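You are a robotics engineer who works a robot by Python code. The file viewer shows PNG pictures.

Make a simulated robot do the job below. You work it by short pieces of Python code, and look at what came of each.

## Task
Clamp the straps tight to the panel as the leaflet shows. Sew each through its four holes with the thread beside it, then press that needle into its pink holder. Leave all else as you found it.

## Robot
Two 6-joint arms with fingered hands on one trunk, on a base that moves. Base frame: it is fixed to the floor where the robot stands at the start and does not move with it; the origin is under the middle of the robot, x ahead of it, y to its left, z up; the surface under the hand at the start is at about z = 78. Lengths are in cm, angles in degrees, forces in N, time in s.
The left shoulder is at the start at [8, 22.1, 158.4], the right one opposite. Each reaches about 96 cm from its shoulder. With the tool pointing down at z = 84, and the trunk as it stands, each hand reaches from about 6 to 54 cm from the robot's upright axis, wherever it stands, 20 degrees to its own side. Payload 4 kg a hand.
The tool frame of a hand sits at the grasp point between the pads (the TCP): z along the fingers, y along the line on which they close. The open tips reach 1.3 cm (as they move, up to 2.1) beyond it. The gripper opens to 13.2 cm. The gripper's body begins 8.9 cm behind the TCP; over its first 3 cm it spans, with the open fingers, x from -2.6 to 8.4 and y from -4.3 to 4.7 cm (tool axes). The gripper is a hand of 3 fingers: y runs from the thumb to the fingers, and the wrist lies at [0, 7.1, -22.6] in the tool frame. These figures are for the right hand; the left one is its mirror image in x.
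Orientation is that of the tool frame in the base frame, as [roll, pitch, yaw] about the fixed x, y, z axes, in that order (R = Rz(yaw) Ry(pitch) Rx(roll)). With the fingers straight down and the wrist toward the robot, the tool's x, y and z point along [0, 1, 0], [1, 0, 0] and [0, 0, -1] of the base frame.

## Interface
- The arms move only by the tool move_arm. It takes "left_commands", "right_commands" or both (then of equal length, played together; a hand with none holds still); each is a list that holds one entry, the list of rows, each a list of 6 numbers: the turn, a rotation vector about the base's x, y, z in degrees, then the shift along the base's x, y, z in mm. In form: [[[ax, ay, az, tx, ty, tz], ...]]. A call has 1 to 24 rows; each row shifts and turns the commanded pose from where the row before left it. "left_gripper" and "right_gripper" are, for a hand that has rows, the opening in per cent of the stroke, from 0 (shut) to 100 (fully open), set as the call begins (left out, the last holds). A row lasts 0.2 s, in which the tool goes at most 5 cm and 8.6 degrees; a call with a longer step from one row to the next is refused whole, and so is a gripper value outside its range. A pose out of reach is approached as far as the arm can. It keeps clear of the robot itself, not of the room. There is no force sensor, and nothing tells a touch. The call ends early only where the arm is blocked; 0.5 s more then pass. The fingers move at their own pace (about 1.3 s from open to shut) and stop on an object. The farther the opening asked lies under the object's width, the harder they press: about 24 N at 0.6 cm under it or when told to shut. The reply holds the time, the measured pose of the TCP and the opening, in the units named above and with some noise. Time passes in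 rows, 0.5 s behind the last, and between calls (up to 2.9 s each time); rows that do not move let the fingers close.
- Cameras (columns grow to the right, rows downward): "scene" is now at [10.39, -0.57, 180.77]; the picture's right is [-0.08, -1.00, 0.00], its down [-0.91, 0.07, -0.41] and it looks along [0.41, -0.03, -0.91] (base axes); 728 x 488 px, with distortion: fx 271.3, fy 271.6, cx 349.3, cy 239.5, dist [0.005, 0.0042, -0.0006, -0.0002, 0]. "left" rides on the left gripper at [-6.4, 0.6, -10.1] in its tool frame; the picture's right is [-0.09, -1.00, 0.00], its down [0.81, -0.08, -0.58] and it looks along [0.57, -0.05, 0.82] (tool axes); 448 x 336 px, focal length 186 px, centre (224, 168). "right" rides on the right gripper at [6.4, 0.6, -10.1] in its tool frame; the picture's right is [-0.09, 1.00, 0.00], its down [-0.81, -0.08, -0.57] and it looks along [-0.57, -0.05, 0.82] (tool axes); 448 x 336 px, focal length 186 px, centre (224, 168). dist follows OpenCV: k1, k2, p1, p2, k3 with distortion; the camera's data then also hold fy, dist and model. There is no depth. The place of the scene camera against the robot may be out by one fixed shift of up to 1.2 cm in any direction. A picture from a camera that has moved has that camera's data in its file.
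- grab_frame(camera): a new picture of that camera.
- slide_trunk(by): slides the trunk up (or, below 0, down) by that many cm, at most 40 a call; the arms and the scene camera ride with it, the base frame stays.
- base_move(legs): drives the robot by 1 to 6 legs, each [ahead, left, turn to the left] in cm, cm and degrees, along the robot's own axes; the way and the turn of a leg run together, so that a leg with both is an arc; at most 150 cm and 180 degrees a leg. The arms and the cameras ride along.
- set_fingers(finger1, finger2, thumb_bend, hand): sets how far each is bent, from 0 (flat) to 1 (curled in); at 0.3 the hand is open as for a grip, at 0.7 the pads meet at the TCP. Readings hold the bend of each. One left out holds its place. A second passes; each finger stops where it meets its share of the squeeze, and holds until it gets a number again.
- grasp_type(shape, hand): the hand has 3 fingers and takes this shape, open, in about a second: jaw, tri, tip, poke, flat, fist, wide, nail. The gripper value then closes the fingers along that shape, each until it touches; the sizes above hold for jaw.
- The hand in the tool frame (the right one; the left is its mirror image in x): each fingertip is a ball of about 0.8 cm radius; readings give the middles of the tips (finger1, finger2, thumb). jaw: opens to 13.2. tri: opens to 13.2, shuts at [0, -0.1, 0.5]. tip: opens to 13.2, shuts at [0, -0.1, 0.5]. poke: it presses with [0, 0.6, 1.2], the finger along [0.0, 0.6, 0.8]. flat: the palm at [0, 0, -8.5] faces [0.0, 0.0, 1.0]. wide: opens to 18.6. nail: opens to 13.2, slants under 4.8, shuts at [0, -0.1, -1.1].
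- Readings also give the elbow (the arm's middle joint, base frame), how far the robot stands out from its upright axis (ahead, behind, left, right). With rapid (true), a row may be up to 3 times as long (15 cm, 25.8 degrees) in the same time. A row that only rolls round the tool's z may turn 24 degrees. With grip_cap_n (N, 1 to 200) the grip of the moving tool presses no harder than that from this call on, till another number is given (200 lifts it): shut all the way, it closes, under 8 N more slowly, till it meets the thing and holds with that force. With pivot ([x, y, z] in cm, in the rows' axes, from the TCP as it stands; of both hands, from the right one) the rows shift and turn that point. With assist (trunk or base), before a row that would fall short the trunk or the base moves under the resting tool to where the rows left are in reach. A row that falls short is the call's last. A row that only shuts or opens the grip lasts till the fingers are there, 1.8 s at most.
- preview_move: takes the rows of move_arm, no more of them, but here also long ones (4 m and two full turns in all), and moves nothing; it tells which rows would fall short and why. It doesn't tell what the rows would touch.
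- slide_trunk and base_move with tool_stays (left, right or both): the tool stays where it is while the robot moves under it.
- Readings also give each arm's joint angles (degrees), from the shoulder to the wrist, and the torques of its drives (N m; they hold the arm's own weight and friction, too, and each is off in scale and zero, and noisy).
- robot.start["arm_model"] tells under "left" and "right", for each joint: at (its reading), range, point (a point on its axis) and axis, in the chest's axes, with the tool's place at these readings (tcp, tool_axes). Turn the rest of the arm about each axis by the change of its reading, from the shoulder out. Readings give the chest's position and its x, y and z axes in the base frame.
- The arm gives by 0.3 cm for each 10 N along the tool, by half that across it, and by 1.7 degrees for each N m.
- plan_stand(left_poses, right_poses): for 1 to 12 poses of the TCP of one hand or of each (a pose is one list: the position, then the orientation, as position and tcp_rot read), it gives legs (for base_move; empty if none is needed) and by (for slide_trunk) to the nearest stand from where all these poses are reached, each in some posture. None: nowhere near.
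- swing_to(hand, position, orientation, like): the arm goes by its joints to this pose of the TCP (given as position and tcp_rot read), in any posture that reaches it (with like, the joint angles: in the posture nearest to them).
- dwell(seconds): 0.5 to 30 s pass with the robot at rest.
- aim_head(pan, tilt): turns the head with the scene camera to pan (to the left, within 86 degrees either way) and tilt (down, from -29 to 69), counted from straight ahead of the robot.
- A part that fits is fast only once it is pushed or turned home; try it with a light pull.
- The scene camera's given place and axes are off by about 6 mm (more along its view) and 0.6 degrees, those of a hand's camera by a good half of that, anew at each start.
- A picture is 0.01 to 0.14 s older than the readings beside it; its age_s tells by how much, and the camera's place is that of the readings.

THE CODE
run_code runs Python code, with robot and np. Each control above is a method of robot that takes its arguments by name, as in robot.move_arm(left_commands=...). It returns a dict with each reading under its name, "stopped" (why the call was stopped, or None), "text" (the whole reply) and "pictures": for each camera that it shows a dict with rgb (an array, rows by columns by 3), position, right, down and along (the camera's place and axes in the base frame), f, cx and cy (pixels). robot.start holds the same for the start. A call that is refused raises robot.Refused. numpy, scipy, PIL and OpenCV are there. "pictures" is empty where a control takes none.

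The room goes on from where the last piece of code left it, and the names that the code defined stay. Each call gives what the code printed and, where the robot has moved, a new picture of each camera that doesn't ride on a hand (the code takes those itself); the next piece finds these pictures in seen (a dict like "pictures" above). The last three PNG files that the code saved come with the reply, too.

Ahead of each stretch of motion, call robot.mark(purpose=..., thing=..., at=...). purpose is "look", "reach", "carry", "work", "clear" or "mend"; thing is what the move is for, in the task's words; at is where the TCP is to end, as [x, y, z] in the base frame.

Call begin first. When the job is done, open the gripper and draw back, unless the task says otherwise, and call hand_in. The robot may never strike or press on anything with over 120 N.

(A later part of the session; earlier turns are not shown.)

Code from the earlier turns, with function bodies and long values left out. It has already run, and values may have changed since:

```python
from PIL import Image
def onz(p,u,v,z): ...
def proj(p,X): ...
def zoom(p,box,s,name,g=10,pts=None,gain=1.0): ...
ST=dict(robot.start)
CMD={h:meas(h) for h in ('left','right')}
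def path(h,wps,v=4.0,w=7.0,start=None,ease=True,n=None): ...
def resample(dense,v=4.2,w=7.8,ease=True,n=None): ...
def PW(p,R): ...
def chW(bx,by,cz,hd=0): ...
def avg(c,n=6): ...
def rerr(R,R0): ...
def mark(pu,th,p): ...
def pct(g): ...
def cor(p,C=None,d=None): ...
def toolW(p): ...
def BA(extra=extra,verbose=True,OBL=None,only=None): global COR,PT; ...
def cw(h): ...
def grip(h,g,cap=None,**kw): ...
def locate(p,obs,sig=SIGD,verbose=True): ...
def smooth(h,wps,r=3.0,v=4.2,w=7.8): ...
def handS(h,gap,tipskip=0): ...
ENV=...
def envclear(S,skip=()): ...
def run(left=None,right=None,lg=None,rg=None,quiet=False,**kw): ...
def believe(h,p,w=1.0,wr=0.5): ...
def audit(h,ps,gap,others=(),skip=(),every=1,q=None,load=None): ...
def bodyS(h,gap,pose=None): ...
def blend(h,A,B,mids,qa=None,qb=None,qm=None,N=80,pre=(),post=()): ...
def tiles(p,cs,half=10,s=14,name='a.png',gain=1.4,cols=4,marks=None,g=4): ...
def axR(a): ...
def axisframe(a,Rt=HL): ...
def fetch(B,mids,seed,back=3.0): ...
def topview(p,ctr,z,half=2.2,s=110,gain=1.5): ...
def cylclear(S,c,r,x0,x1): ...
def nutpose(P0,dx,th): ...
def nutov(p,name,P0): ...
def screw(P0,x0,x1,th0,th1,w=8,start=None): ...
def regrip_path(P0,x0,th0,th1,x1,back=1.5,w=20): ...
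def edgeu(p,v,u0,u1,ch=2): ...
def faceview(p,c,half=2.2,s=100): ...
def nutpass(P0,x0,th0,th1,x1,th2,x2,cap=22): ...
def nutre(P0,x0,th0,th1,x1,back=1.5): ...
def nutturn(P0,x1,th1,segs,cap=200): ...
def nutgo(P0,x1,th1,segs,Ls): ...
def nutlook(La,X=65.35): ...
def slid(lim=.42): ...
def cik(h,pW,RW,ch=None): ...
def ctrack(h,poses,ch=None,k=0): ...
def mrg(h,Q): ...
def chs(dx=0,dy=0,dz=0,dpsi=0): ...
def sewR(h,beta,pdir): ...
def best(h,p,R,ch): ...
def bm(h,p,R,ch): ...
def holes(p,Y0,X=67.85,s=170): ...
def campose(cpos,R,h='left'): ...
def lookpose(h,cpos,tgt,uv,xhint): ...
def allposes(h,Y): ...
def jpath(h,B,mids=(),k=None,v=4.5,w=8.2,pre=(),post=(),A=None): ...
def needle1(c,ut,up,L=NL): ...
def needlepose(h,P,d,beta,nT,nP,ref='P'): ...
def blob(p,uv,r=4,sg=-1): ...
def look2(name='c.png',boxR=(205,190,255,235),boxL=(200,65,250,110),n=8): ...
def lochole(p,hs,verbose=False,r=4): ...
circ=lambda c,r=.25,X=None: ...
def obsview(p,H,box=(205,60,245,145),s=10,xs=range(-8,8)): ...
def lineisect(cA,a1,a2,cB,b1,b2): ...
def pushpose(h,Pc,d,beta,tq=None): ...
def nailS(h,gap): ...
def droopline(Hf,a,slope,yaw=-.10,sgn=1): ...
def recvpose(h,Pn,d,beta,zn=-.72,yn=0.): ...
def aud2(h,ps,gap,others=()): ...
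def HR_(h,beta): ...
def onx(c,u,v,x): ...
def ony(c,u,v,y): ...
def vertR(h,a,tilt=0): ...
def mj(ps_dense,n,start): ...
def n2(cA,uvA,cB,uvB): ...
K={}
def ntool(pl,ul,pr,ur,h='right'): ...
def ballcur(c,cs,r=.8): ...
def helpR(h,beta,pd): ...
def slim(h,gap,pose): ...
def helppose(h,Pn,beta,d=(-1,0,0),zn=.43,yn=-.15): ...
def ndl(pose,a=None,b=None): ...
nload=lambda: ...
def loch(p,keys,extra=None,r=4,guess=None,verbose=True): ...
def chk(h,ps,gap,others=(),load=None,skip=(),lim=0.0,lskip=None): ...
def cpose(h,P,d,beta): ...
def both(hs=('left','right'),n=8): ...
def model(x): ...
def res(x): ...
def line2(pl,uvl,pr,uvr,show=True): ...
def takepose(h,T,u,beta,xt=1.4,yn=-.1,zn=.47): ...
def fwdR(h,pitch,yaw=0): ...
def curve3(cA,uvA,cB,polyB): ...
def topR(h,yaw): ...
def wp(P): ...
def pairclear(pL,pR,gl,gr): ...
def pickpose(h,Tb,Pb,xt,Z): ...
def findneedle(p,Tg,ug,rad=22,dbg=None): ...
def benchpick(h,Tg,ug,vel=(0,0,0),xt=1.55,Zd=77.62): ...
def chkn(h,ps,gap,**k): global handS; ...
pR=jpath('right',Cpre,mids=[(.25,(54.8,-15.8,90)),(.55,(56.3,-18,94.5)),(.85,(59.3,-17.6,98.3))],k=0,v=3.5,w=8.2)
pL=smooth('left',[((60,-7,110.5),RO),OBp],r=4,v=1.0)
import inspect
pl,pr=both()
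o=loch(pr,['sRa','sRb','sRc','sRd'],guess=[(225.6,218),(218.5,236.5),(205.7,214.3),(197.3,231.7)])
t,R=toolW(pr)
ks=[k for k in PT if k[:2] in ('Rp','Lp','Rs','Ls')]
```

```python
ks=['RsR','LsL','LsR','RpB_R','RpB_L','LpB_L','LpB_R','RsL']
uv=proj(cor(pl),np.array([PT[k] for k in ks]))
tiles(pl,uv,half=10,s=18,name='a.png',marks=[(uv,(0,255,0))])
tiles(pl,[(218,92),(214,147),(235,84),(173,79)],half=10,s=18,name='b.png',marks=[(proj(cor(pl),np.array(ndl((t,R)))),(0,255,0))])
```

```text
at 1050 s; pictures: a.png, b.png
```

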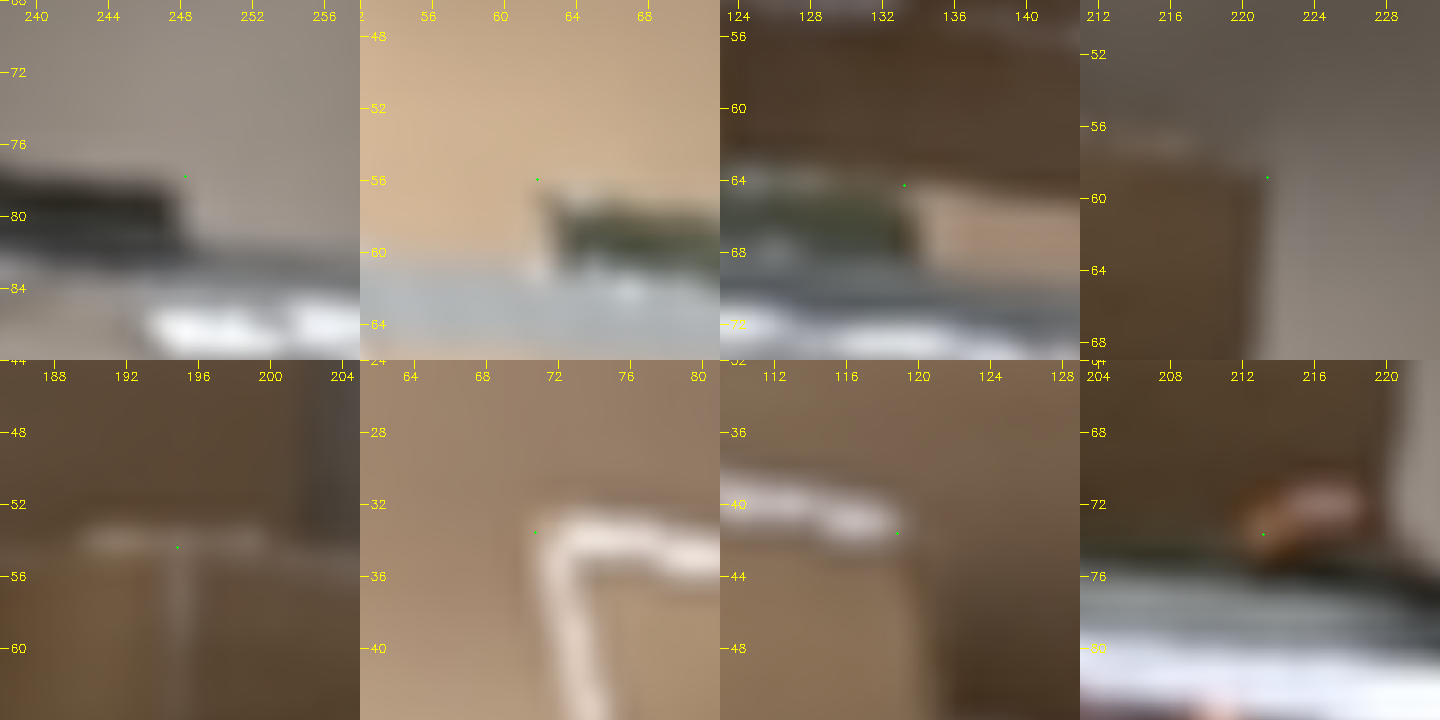

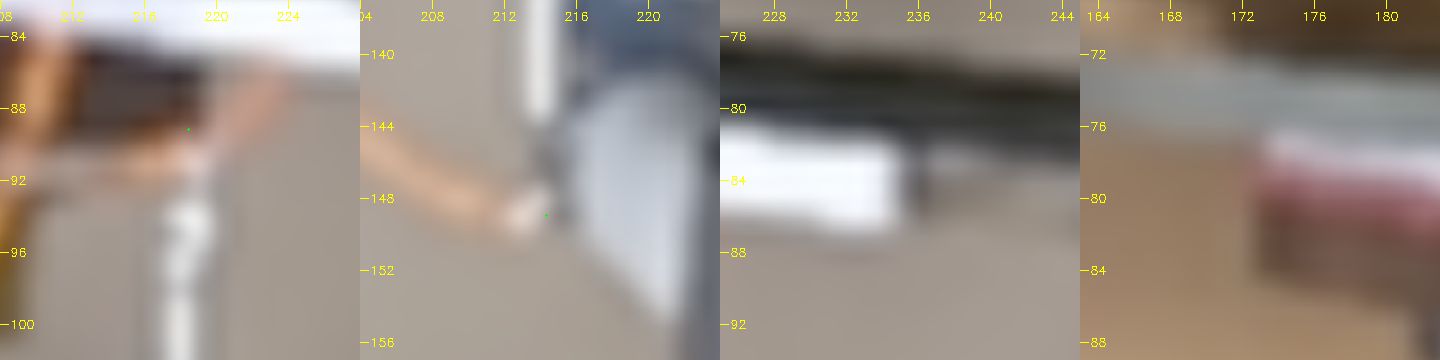

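```python
locate(pl,{'RsR':(247.7,78.2),'LsL':(62.3,56.9),'LsR':(133.7,64.8),'RpB_R':(221.2,58.6),'RpB_L':(194.8,54.2),'LpB_L':(71.4,33.4),'LpB_R':(119.2,41.4)})
ntool(pl,[(218.6,90.0)],pr,[(223.8,215.2)])
P,u=line2(pl,[(218.3,94),(214.1,141)],pr,[(222.2,190),(223.5,210)])
print(P+u*(67.88-P[0])/u[0])
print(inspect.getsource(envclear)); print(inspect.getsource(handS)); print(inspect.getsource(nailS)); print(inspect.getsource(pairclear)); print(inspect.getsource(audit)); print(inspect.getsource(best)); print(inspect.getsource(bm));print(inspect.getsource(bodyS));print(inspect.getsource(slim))
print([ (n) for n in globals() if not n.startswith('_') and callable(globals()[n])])
```

```text
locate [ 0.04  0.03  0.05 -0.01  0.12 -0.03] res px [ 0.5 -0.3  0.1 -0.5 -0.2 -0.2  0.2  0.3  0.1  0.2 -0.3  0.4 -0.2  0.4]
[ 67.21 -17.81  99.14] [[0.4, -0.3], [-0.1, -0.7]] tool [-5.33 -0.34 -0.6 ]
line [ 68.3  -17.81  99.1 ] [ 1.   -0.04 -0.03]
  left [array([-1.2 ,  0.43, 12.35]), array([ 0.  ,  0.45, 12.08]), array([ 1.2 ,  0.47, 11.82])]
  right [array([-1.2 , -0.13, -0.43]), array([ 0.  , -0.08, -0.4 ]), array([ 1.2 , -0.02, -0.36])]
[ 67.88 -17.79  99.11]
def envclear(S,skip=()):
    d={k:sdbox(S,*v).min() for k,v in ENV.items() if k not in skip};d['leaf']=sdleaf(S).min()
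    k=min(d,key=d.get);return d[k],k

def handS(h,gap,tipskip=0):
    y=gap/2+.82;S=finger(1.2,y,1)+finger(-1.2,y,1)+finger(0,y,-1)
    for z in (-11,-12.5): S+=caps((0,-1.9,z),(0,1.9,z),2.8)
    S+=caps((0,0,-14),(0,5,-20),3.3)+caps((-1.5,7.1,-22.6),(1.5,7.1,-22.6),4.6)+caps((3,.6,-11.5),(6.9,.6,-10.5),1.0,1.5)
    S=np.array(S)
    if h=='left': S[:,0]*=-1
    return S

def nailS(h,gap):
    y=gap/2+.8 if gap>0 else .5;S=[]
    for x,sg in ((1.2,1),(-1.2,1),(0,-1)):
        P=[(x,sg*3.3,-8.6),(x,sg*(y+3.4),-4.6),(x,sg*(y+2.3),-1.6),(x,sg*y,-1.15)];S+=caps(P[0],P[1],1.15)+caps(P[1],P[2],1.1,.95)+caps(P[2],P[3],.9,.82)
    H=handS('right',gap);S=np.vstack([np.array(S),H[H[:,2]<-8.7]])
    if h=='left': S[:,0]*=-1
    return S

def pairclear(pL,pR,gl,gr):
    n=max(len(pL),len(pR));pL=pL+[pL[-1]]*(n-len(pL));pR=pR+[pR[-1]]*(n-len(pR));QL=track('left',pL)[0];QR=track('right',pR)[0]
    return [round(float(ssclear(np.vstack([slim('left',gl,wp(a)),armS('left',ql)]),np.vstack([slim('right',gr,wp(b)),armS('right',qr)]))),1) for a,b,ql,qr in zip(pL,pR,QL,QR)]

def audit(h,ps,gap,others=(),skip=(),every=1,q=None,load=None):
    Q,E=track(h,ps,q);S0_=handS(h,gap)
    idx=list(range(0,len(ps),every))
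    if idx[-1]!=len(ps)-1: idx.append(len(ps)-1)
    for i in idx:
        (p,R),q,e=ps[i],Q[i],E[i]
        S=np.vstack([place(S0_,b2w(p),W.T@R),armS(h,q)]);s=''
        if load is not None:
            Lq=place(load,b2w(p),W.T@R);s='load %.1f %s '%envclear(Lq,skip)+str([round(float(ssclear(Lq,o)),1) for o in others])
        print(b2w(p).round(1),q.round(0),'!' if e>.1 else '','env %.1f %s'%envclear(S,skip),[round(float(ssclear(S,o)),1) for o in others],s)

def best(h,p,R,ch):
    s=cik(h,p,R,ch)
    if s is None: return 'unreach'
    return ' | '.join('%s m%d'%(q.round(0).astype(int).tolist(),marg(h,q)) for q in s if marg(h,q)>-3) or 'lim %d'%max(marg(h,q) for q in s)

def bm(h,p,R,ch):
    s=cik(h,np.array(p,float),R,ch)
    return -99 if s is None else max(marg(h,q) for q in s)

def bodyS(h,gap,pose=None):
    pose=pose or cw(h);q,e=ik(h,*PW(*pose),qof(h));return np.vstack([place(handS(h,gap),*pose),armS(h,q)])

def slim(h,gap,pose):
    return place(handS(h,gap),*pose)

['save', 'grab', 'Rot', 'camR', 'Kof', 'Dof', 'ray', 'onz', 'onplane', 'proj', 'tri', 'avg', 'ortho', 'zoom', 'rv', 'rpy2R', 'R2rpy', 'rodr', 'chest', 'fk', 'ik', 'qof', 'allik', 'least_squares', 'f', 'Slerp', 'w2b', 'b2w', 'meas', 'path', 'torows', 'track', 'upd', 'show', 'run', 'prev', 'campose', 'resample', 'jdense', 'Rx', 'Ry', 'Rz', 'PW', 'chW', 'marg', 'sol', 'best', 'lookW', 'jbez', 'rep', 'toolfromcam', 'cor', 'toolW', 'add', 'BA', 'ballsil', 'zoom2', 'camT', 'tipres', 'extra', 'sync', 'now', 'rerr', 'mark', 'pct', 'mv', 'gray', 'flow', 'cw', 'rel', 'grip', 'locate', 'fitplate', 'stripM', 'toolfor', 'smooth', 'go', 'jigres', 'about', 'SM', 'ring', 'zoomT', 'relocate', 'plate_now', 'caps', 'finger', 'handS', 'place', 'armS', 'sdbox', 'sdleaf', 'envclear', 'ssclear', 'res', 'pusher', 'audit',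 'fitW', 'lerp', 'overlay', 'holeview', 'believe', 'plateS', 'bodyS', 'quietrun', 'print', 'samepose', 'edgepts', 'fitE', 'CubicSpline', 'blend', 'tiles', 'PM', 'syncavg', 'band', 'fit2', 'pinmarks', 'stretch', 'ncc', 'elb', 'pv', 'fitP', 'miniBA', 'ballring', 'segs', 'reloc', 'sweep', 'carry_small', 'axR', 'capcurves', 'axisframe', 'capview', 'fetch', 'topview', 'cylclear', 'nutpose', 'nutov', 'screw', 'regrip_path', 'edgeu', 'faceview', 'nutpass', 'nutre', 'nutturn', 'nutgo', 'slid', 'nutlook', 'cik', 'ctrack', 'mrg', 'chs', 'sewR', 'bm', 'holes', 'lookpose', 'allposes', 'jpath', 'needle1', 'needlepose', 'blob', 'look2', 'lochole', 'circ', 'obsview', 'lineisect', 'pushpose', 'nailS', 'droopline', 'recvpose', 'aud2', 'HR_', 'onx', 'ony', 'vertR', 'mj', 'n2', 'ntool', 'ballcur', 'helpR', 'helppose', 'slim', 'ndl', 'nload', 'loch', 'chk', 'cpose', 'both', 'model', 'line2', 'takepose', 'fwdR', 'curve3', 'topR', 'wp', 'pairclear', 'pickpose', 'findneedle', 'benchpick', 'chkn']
at 1050 s; pictures: none, as the robot has not moved
```

```python
believe('right',pr)
nP=np.array([-5.35,-0.31,-0.57]);nT=np.array([1.86,-0.13,-0.44])
print(ndl(cw('right')))
Ya,Za=-17.69,99.2
C1=cpose('right',(67.6,Ya,Za),[1,0,0],-72);C2=cpose('right',(69.0,Ya,Za),[1,0,0],-72)
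print(C1[0],C2[0],rerr(C1[1],cw('right')[1]))
ps=path('right',[PW(*C1)],n=2)+path('right',[PW(*C2)],start=PW(*C1),n=4)
assert chkn('right',ps,0)
mark('work','right needle through hole a',C2[0])
run(right=ps)
pl,pr=both();K['a3']=(pl,pr)
pl['d']=K['a2'][0]['d']
o=loch(pr,['sRb','sRc','sRd'])
t,R=toolW(pr);print(ndl((t,R)))
zoom(pr,(170,100,280,260),6,'a.png',gain=1.4,pts=None)
zoom(pl,(170,50,280,160),8,'b.png',gain=1.4)
print(proj(cor(pl),np.array(ndl((t,R)))),proj(cor(pr),np.array(ndl((t,R)))))
```

```text
(array([ 60.02, -17.62,  99.25]), array([ 67.23, -17.78,  99.17]))
[ 62.23 -17.19  99.22] [ 63.63 -17.19  99.22] [ 0.01 -0.68  1.21]
right 6 rows env (np.float64(1.88), 'strapR', array([ 63.6, -17.2,  99.2])) other 9.0 load (9, '') margin 9 err 0.01
t 1051.6
right W [ 63.56 -17.24  99.15] err [-0.07 -0.06 -0.07] rot err [ 0.02 -0.03 -0.15] gap 0.0 q [   2.9   19.7   87.1   33.3 -105.1  -84.4]
locate [ 0.01  0.05  0.08  0.02 -0.02  0.01] res px [-0.2  0.1  0.2  0.   0.2 -0.1]
(array([ 61.72, -17.7 ,  99.22]), array([ 68.94, -17.72,  99.23]))
[[215.16 136.32]
 [220.    72.82]] [[215.85 131.19]
 [224.1  214.4 ]]
at 1052 s; pictures: scene, a.png, b.png
```

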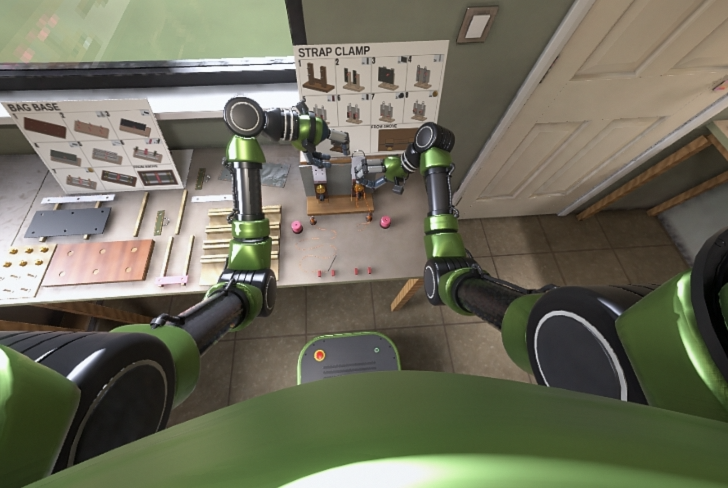

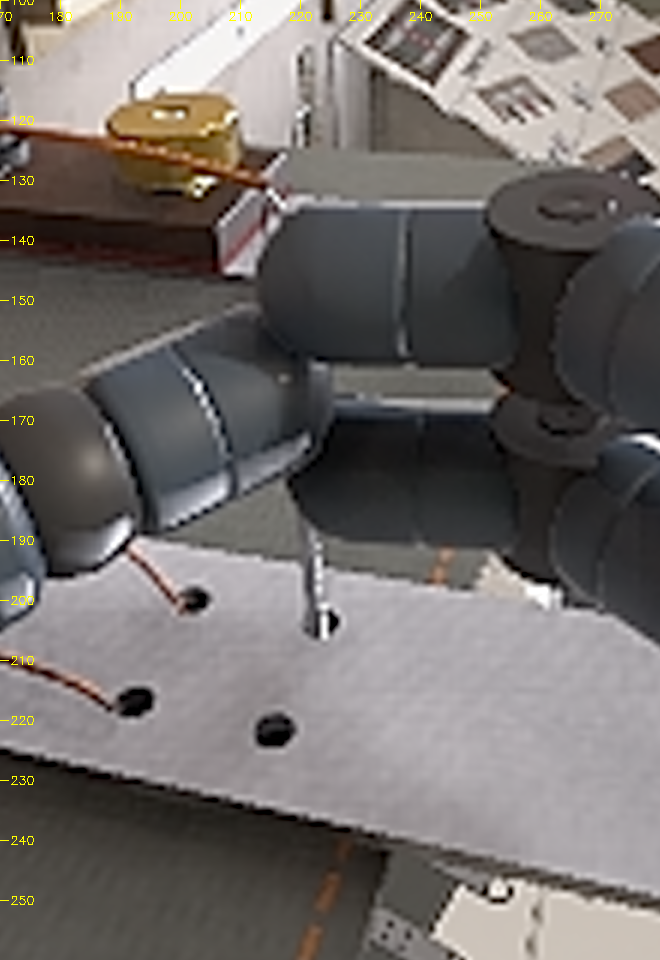

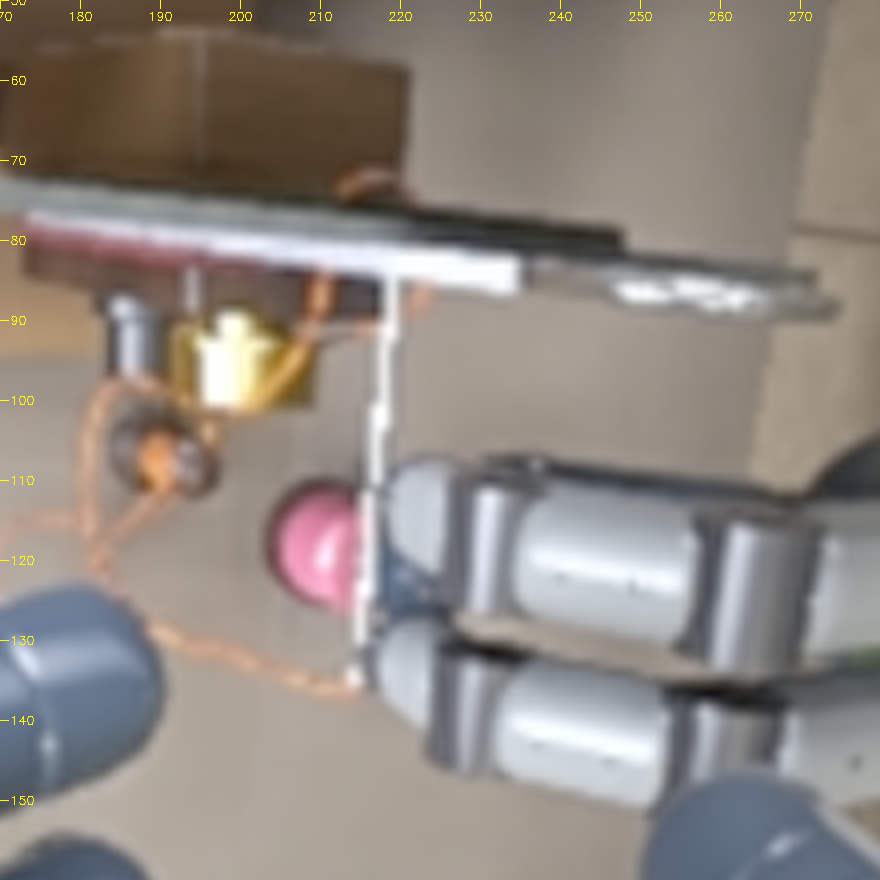

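```python
cl=cor(pl);print(cl['position'])
for uv,z in (((224,107.3),100.1),((236.5,107.0),101.3),((250,109),101.5),((268,112),102.5)): print(uv,onz(cl,*uv,z))
print(ST['right_fingertips'],cw('right')[0])
print(ENV)
C3=cpose('right',(71.15,Ya,Za),[1,0,0],-72);print(C3[0])
H1=helppose('left',(70.8,-17.64,99.2),22);print(H1[0],rerr(H1[1],cw('left')[1]),best('left',*H1,chW() if False else None) if False else '')
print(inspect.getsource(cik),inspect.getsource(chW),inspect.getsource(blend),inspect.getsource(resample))
print(cw('left'),H1)
```

```text
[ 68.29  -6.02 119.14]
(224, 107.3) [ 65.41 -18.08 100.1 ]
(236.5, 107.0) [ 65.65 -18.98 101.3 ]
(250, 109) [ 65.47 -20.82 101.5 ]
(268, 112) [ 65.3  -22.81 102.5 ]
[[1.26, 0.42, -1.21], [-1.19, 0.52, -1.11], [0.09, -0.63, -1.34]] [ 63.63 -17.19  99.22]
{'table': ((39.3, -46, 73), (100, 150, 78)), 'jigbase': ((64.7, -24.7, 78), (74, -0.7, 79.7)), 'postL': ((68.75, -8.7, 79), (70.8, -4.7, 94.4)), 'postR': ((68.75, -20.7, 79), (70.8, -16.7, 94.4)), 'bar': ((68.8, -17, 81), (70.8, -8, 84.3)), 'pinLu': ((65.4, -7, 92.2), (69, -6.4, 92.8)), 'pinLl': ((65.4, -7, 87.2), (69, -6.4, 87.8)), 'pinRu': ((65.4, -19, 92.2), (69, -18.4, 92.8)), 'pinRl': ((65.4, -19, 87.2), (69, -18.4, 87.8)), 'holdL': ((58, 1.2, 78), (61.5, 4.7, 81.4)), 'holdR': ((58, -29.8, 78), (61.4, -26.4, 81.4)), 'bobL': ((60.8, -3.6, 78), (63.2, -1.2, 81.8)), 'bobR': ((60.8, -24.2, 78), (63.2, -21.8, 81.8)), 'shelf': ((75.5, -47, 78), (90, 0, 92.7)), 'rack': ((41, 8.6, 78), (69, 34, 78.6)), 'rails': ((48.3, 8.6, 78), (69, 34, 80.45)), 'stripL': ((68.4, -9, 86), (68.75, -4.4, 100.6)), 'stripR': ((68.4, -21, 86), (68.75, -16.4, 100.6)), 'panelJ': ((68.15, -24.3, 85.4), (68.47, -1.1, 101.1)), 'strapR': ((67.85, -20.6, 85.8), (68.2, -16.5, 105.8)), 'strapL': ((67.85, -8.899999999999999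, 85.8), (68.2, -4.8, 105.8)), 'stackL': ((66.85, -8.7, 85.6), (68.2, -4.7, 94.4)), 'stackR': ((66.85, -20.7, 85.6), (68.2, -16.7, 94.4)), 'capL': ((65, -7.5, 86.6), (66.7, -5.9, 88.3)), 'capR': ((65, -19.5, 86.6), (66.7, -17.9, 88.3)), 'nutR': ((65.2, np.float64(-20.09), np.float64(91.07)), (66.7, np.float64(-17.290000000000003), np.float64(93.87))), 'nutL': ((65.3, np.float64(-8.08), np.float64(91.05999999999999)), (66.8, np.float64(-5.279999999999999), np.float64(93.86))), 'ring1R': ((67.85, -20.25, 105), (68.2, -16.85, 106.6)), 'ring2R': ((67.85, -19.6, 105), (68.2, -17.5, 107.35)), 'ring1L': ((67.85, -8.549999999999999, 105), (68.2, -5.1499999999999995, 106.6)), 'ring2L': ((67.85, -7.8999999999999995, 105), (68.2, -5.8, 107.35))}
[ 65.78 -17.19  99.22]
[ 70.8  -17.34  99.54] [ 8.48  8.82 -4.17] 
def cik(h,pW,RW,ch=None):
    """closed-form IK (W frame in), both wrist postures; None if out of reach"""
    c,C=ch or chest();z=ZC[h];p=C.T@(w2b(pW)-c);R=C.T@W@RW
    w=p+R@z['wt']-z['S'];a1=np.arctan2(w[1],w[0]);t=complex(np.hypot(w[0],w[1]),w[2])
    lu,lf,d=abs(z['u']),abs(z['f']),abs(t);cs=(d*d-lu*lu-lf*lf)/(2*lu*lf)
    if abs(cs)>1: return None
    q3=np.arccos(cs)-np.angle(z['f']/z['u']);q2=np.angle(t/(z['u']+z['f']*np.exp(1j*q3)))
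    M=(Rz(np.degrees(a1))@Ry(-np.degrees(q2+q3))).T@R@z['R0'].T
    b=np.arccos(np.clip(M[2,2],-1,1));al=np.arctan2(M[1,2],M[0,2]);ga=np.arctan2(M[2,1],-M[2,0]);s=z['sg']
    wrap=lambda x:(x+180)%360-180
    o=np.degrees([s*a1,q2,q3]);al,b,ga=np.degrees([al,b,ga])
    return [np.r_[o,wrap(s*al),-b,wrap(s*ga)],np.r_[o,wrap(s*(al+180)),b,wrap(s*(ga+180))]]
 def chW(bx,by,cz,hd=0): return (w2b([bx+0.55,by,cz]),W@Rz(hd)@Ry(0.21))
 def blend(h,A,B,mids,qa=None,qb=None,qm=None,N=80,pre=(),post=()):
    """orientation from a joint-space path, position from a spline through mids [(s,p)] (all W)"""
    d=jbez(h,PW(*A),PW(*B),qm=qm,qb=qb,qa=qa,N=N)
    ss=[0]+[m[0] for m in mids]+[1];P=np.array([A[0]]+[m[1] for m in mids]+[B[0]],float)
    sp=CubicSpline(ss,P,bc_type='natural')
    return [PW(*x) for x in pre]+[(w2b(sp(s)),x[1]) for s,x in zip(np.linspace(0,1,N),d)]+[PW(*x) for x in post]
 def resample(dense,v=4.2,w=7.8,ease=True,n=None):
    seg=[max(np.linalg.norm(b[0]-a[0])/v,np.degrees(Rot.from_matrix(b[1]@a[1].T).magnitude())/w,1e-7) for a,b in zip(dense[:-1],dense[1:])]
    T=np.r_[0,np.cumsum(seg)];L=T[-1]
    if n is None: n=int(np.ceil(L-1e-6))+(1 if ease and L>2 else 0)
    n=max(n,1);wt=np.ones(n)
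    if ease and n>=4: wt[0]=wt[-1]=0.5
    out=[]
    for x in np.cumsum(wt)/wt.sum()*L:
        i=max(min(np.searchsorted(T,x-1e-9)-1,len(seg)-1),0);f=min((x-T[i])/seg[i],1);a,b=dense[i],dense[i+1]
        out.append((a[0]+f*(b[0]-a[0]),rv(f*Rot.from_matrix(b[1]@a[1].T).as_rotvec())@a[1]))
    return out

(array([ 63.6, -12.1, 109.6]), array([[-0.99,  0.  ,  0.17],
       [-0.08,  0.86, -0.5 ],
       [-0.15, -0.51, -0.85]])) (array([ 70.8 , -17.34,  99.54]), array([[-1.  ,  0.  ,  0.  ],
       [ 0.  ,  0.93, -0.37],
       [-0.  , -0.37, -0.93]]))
at 1052 s; pictures: none, as the robot has not moved
```

```python
C3=cpose('right',(71.12,Ya,Za),[1,0,0],-72)
H1=helppose('left',(71.0,-17.63,99.2),22);zH=H1[1][:,2]
pL=smooth('left',[((68.5,-12.4,107.5),cw('left')[1]),((71.6,-13.2,105.8),H1[1]),(H1[0]-2.5*zH+[.2,0,0],H1[1]),H1],r=2.5,v=3,w=6)
pR=path('right',[PW(*C3)],n=5)
ok=chk('left',pL,2.0,others=[bodyS('right',0,C3)])
audit('left',pL,2.0)
print(pairclear(pL,pR,2,0))
```

```text
left 7 rows env (np.float64(-0.82), 'ring2L', array([ 69.8, -12.7, 106.8])) other 1.6 load (9, '') margin 22 err 0.00
[ 64.9 -12.2 109. ] [ -6.  24. 101.  67. -91. 118.]  env 1.5 ring2L [] 
[ 67.6 -12.4 107.9] [ -6.  27.  94.  67. -90. 115.]  env -0.2 ring2L [] 
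[ 69.8 -12.7 106.8] [ -7.  32.  85.  65. -92. 114.]  env -0.8 ring2L [] 
[ 71.2 -13.4 105.6] [ -8.  37.  76.  62. -93. 114.]  env 0.6 ring2L [] 
[ 71.3 -15.2 103.3] [-10.  38.  72.  61. -91. 112.]  env 0.9 strapL [] 
[ 71.1 -16.8 100.9] [-12.  37.  69.  60. -88. 109.]  env 0.5 panelJ [] 
[ 71.  -17.3  99.5] [-12.  37.  68.  60. -87. 108.]  env 0.2 panelJ [] 
[5.7, 5.1, 4.9, 4.4, 2.9, 1.6, 1.7]
at 1052 s; pictures: none, as the robot has not moved
```

```python
for mid in [((68.5,-14.2,109.6),(72.0,-15.2,106.5)),((68.5,-14.5,110),(72.0,-15.5,107))]:
    pL=smooth('left',[(mid[0],H1[1]),(mid[1],H1[1]),(H1[0]-2.5*zH+[.4,0,0],H1[1]),H1],r=2.5,v=3,w=6)
    ok=chk('left',pL,2.0,others=[bodyS('right',0,C3)])
    audit('left',pL,2.0)
print(pairclear(pL,pR,2,0))
```

```text
left 7 rows env (np.float64(0.21), 'panelJ', array([ 71. , -17.3,  99.5])) other 1.6 load (9, '') margin 19 err 0.00
[ 64.7 -12.6 109.6] [ -7.  25. 101.  66. -93. 121.]  env 2.2 ring2L [] 
[ 67.  -13.6 109.6] [ -9.  32.  92.  63. -96. 122.]  env 2.0 ring2L [] 
[ 69.6 -14.5 108.6] [-10.  37.  82.  61. -96. 120.]  env 1.5 ring2R [] 
[ 71.5 -15.2 106.5] [-10.  39.  74.  61. -93. 115.]  env 1.7 ring2L [] 
[ 71.6 -15.9 103.7] [-11.  39.  71.  60. -91. 112.]  env 1.5 strapL [] 
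[ 71.2 -16.8 100.9] [-12.  37.  69.  60. -88. 109.]  env 0.6 panelJ [] 
[ 71.  -17.3  99.5] [-12.  37.  68.  60. -87. 108.]  env 0.2 panelJ [] 
left 8 rows env (np.float64(0.21), 'panelJ', array([ 71. , -17.3,  99.5])) other 1.6 load (9, '') margin 18 err 0.00
[ 64.6 -12.6 109.7] [ -7.  25. 101.  66. -93. 121.]  env 2.3 ring2L [] 
[ 66.5 -13.5 109.8] [ -8.  31.  94.  64. -95. 122.]  env 2.2 ring2L [] 
[ 68.8 -14.5 109.4] [-10.  37.  85.  62. -97. 121.]  env 1.9 ring2R [] 
[ 70.8 -15.2 108. ] [-10.  39.  77.  61. -95. 118.]  env 2.0 ring2R [] 
[ 71.8 -15.7 105.7] [-11.  40.  73.  61. -92. 114.]  env 1.8 ring1L [] 
[ 71.6 -16.2 103.2] [-11.  38.  71.  60. -90. 112.]  env 1.3 panelJ [] 
[ 71.2 -16.9 100.7] [-12.  37.  69.  60. -88. 109.]  env 0.6 panelJ [] 
[ 71.  -17.3  99.5] [-12.  37.  68.  60. -87. 108.]  env 0.2 panelJ [] 
[5.9, 5.4, 5.0, 4.4, 3.5, 2.7, 1.7, 1.7]
at 1052 s; pictures: none, as the robot has not moved
```

```python
assert chk('left',pL,2.0,others=[bodyS('right',0,C3)])
mark('reach','right needle point behind hole a',H1[0])
run(left=pL,right=pR,lg=pct(2.0))
pl,pr=both();K['a4']=(pl,pr)
pl['d']=np.zeros(6)
print({k:proj(cor(pl),PT[k]).round(1) for k in ['bRa','bRb','bRc','bRd','RsL','RsR','RpB_L','RpB_R']})
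zoom(pl,(170,110,290,230),8,'a.png',gain=1.5)
zoom(pr,(150,100,290,240),6,'b.png',gain=1.5)
```

```text
left 8 rows env (np.float64(0.21), 'panelJ', array([ 71. , -17.3,  99.5])) other 1.6 load (9, '') margin 18 err 0.00
t 1054.0
left W [ 71.13 -17.32  99.58] err [0.13 0.01 0.03] rot err [-0.28 -0.22 -0.04] gap 1.92 q [-12.3  35.8  69.5  60.2 -87.1 108.3]
right W [ 65.69 -17.3   99.29] err [-0.06 -0.11  0.07] rot err [-0.05 -0.02 -0.18] gap 0.0 q [   2.8   23.    82.2   33.  -103.6  -85.2]
{'bRa': array([218.9, 183.2]), 'bRb': array([240.5, 179.4]), 'bRc': array([211.4, 169.6]), 'bRd': array([231.5, 166.6]), 'RsL': array([206. , 197.4]), 'RsR': array([263.2, 185.9]), 'RpB_L': array([191.8, 131. ]), 'RpB_R': array([232. , 127.9])}
at 1054 s; pictures: scene, a.png, b.png
```

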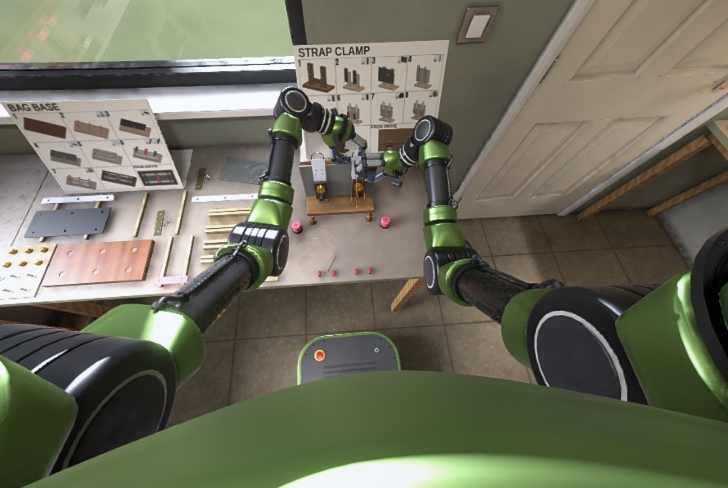

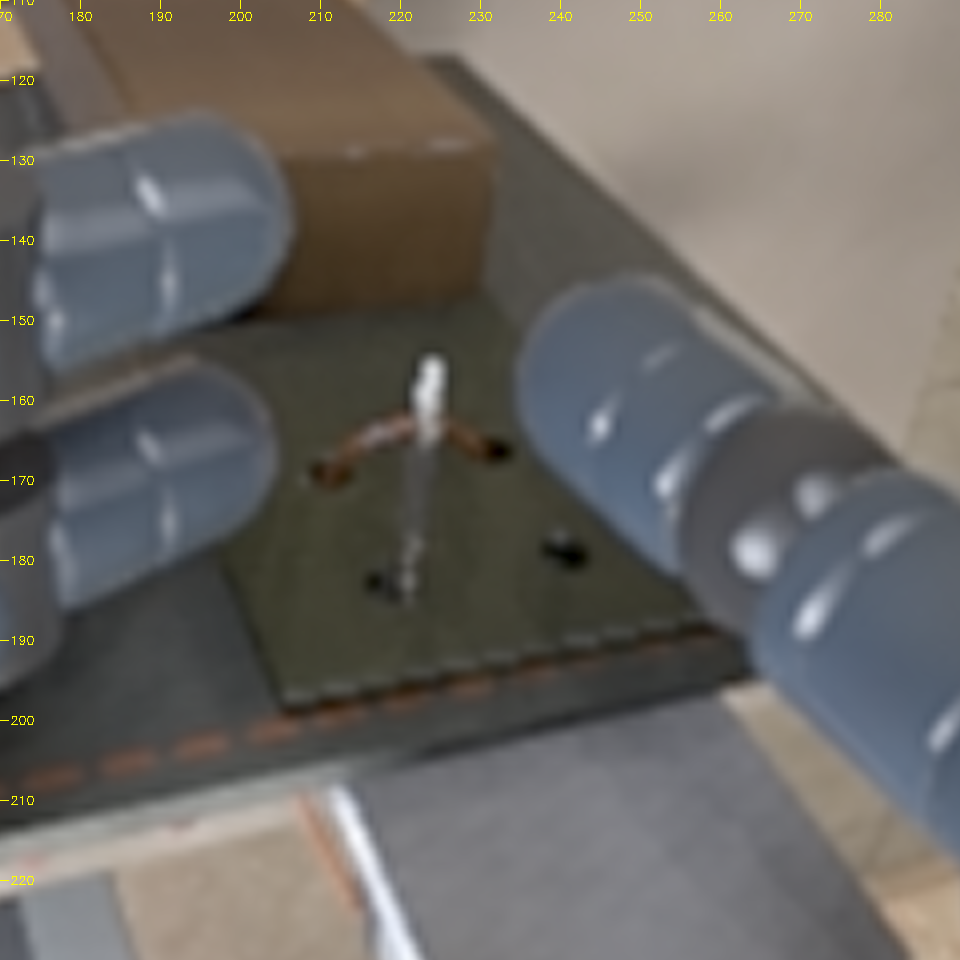

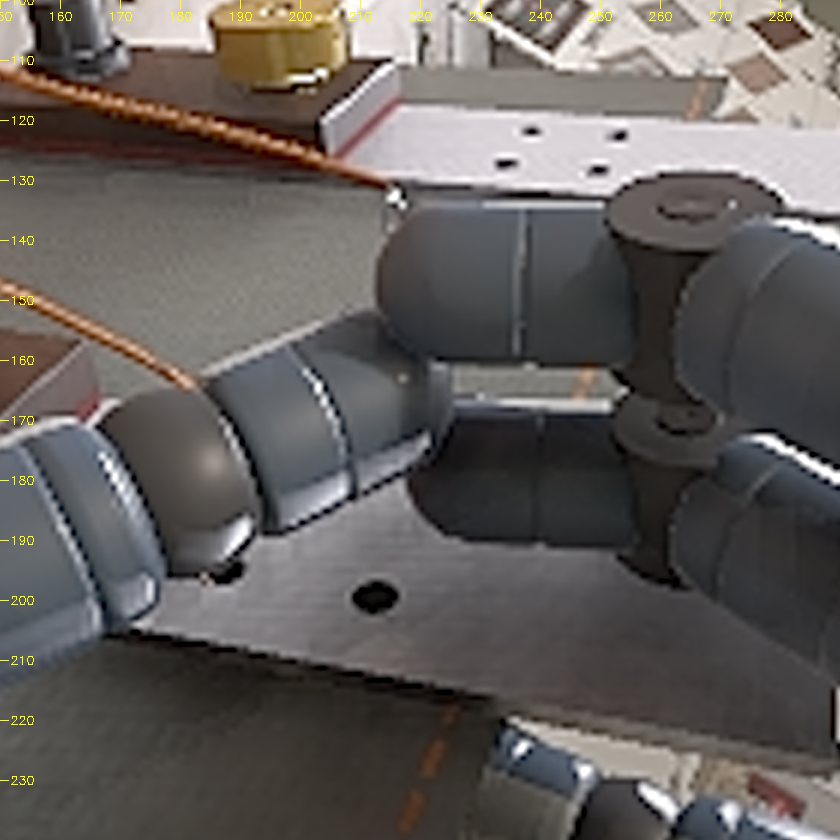

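```python
locate(pl,{'bRb':(240.7,178.9),'bRd':(231.8,166.3),'bRc':(211.3,169.0),'RsL':(205.5,198.3),'RpB_R':(231.8,127.8)})
cl=cor(pl);t,R=toolW(pl);print(t,cw('left')[0])
b=onx(cl,220.7,183.5,68.73);print('base',b)
for z in (99.15,99.25,99.35):
    P=onz(cl,224.2,154.5,z);print(P,R.T@(P-t))
print(ST['left_fingertips'])
o=loch(pr,['sRb']);print(ndl(toolW(pr)))
```

```text
locate [-0.03 -0.02 -0.03 -0.    0.02 -0.04] res px [-0.2  0.4 -0.4  0.2 -0.   0.5  0.3 -0.9  0.1 -0.1]
[ 71.1  -17.34  99.55] [ 71.   -17.33  99.54]
base [ 68.73 -17.76  99.28]
[ 71.15 -17.85  99.15] [-0.05 -0.32  0.56]
[ 71.22 -17.8   99.25] [-0.12 -0.31  0.45]
[ 71.29 -17.76  99.35] [-0.19 -0.31  0.34]
[[-1.19, 1.81, 0.5], [1.11, 1.87, 0.57], [0.01, -1.89, 0.43]]
locate [-0.03  0.01 -0.03  0.    0.   -0.  ] res px [-0.1 -0.1]
(array([ 63.82, -17.78,  99.25]), array([ 71.03, -17.8 ,  99.25]))
at 1054 s; pictures: none, as the robot has not moved
```

```python
believe('left',pl)
H2=helppose('left',(70.84,-17.78,99.26),22);print(H2[0]-cw('left')[0])
mark('reach','right needle point behind hole a',H2[0])
run(left=path('left',[PW(*H2)],n=2),lg=pct(1.0))
grip('left',0,cap=5)
pl=avg('left');K['a5']=pl
zoom(pl,(170,110,290,230),8,'a.png',gain=1.5)
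```

```text
[-0.26 -0.14  0.05]
t 1055.2
left W [ 70.71 -17.33  99.59] err [-0.13  0.15 -0.01] rot err [ 0.27 -0.28 -0.16] gap 1.32 q [-12.6  35.4  70.4  59.6 -87.2 109. ]
t 1056.5 gap 0.0 [[-1.21, 0.36, 0.39], [1.2, 0.77, 0.62], [0.0, -0.77, 0.38]] [0.72, 0.7, 0.71]
at 1057 s; pictures: scene, a.png
```

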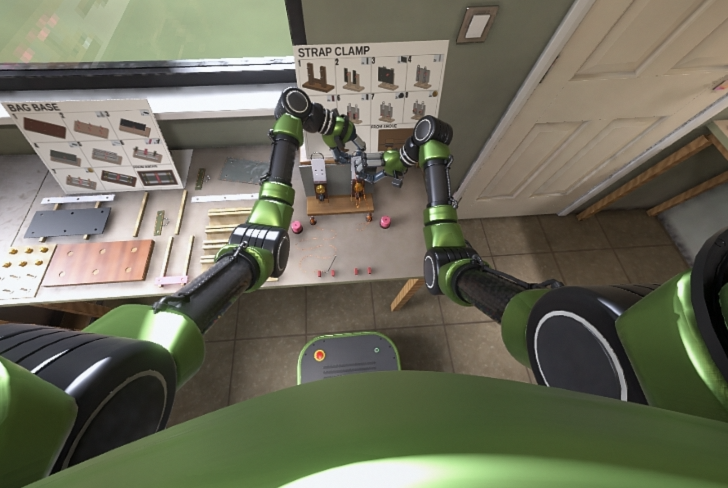

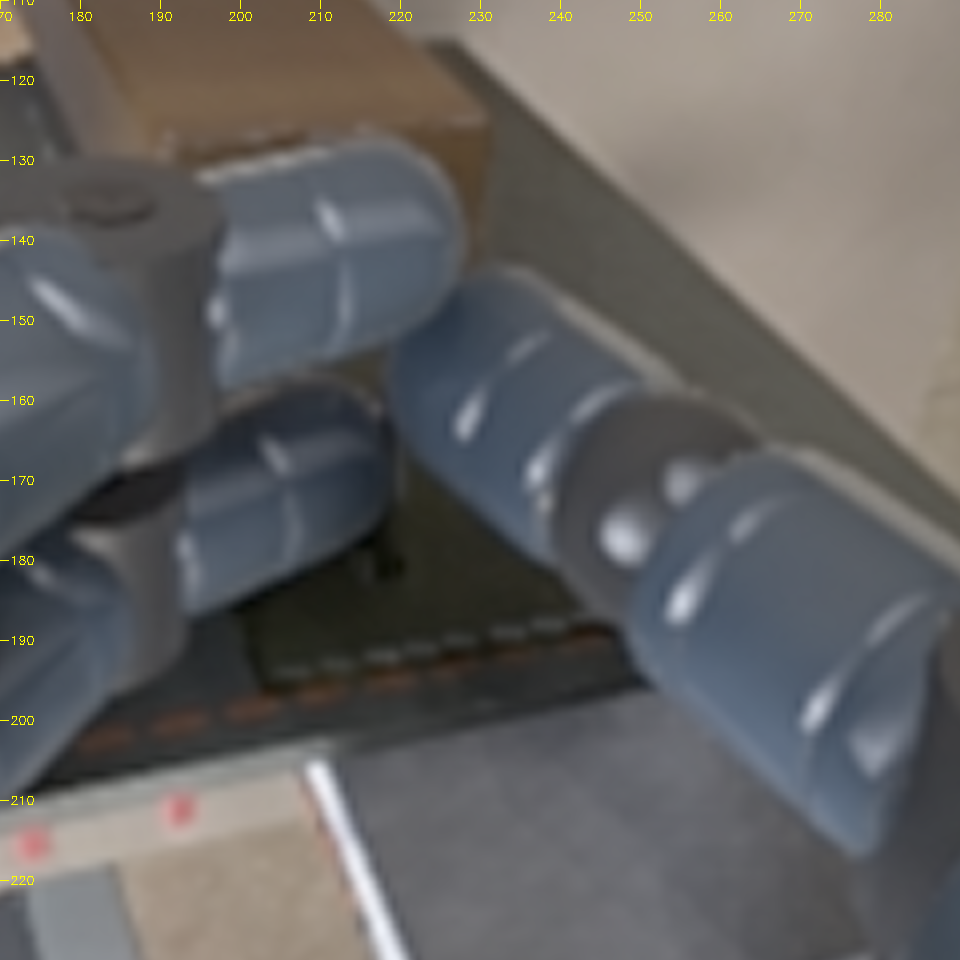

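```python
cR=cw('right');cL=cw('left')
Rb=(cR[0]-4.0*cR[1][:,2]+[-1.0,0,0],cR[1])
pR=[CMD['right']]*1+path('right',[PW(*Rb)],n=4)
pL=[CMD['left']]*3+path('left',[PW(cL[0]+[3.9,0,0],cL[1])],n=6)
assert chkn('right',pR,2.0,lim=-.4) and chk('left',pL,0,lim=-.2)
mark('work','pull right needle through hole a',cL[0]+[3.9,0,0])
run(left=pL,right=pR,rg=pct(2.0))
pl,pr=both();K['a6']=(pl,pr)
zoom(pl,(150,110,290,250),7,'a.png',gain=1.5)
zoom(pr,(40,60,300,260),4,'b.png',gain=1.5)
print(ST['left_fingertips'])
```

```text
right 5 rows env (np.float64(-0.23), 'strapR', array([ 65.8, -17.2,  99.2])) other 9.0 load (9, '') margin 8 err 0.01
left 9 rows env (np.float64(0.08), 'stripR', array([ 70.8, -17.5,  99.6])) other 9.0 load (9, '') margin 28 err 0.01
t 1059.7
left W [ 74.68 -17.37  99.67] err [-0.06  0.11  0.07] rot err [ 0.19 -0.2  -0.18] gap 0.0 q [-11.9  42.6  57.7  60.2 -85.2 103.8]
right W [ 64.82 -21.02 100.41] err [-0.   -0.04 -0.05] rot err [ 0.04  0.01 -0.3 ] gap 1.97 q [   7.    22.3   85.4   33.6 -108.   -87.3]
[[-1.21, 0.36, 0.39], [1.14, 0.68, 0.58], [0.01, -0.7, 0.39]]
at 1060 s; pictures: scene, a.png, b.png
```

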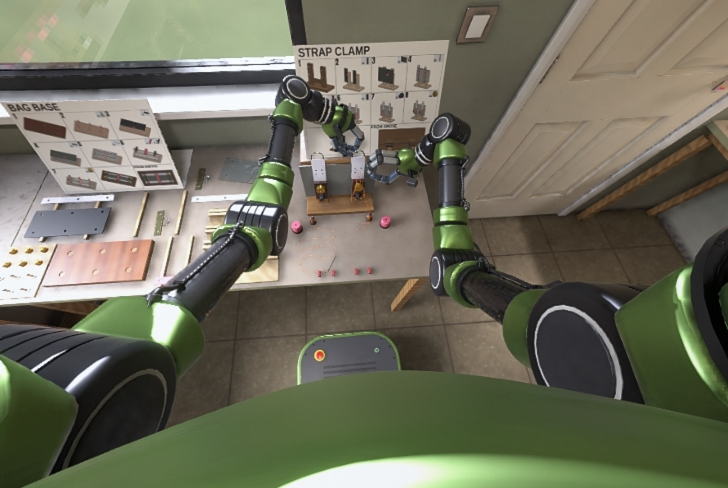

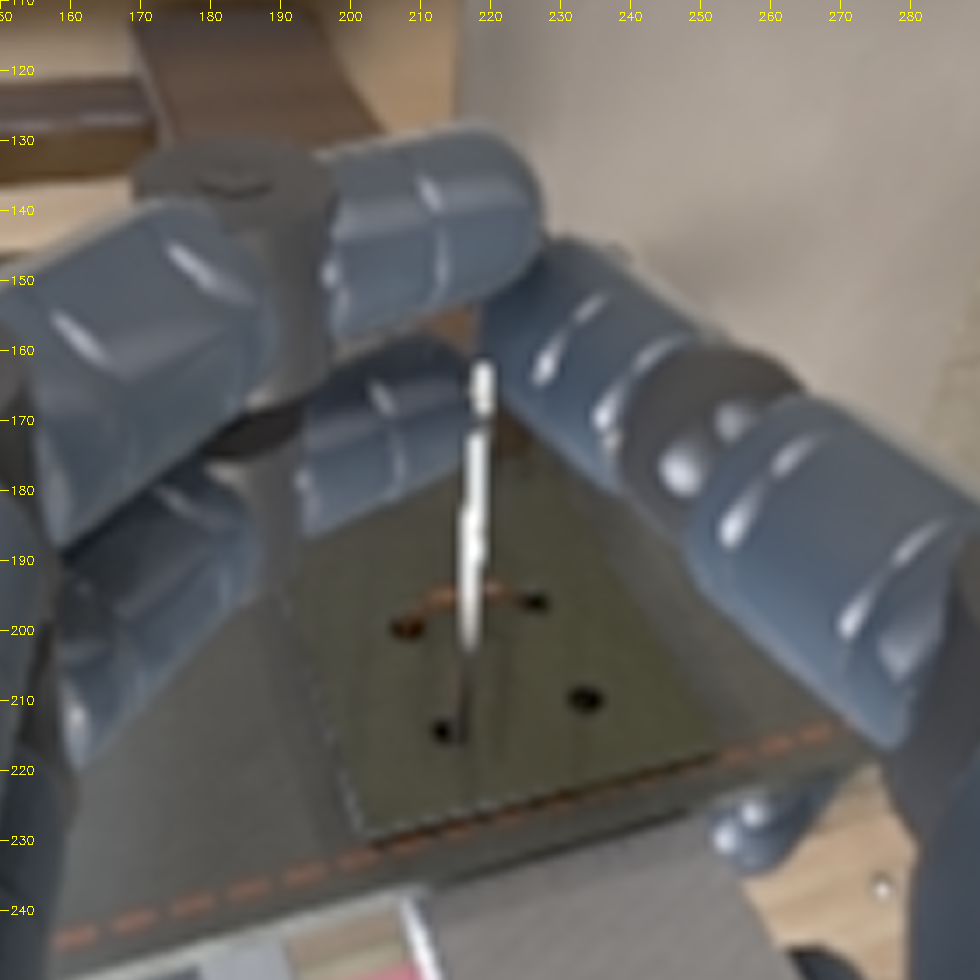

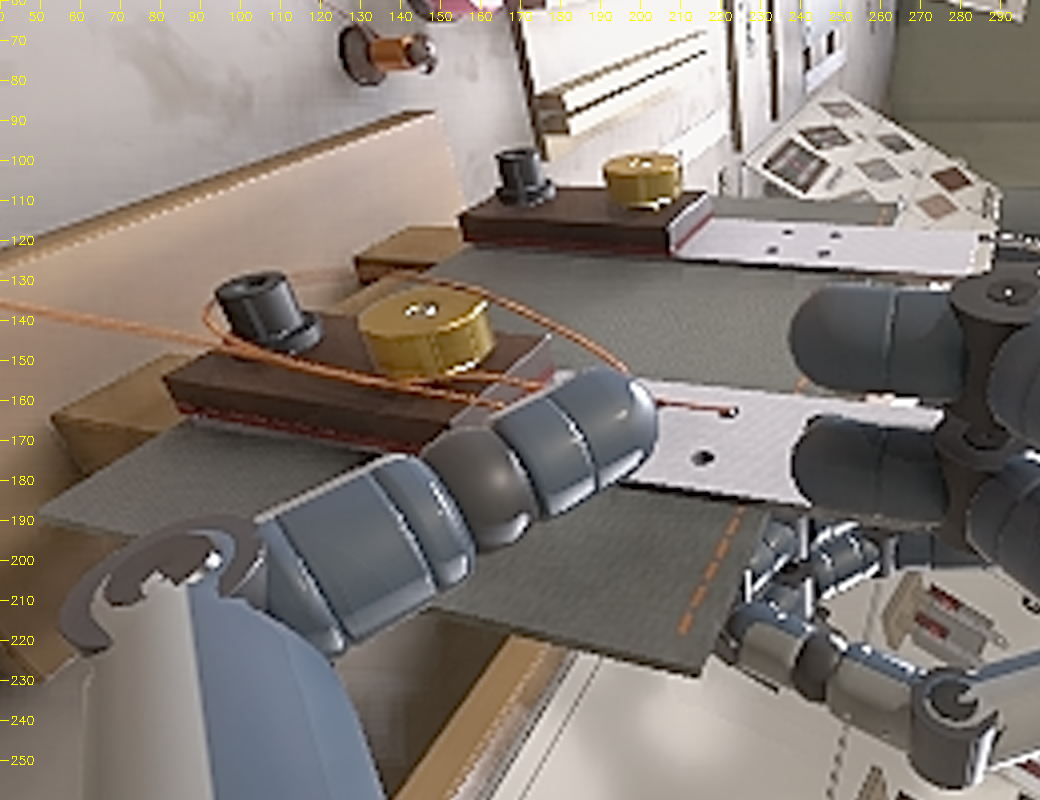

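```python
pr=avg('right',16)
zoom(pr,(70,110,230,190),9,'a.png',gain=1.5)
ps_=avg('scene',16)
zoom(ps_,(335,150,385,230),13,'b.png',gain=1.3)
Image.fromarray(np.asarray(pr['rgb']).astype(np.uint8)).resize((1344,1008),Image.BICUBIC).save('c.png')
```

```text
at 1064 s; pictures: a.png, b.png, c.png
```

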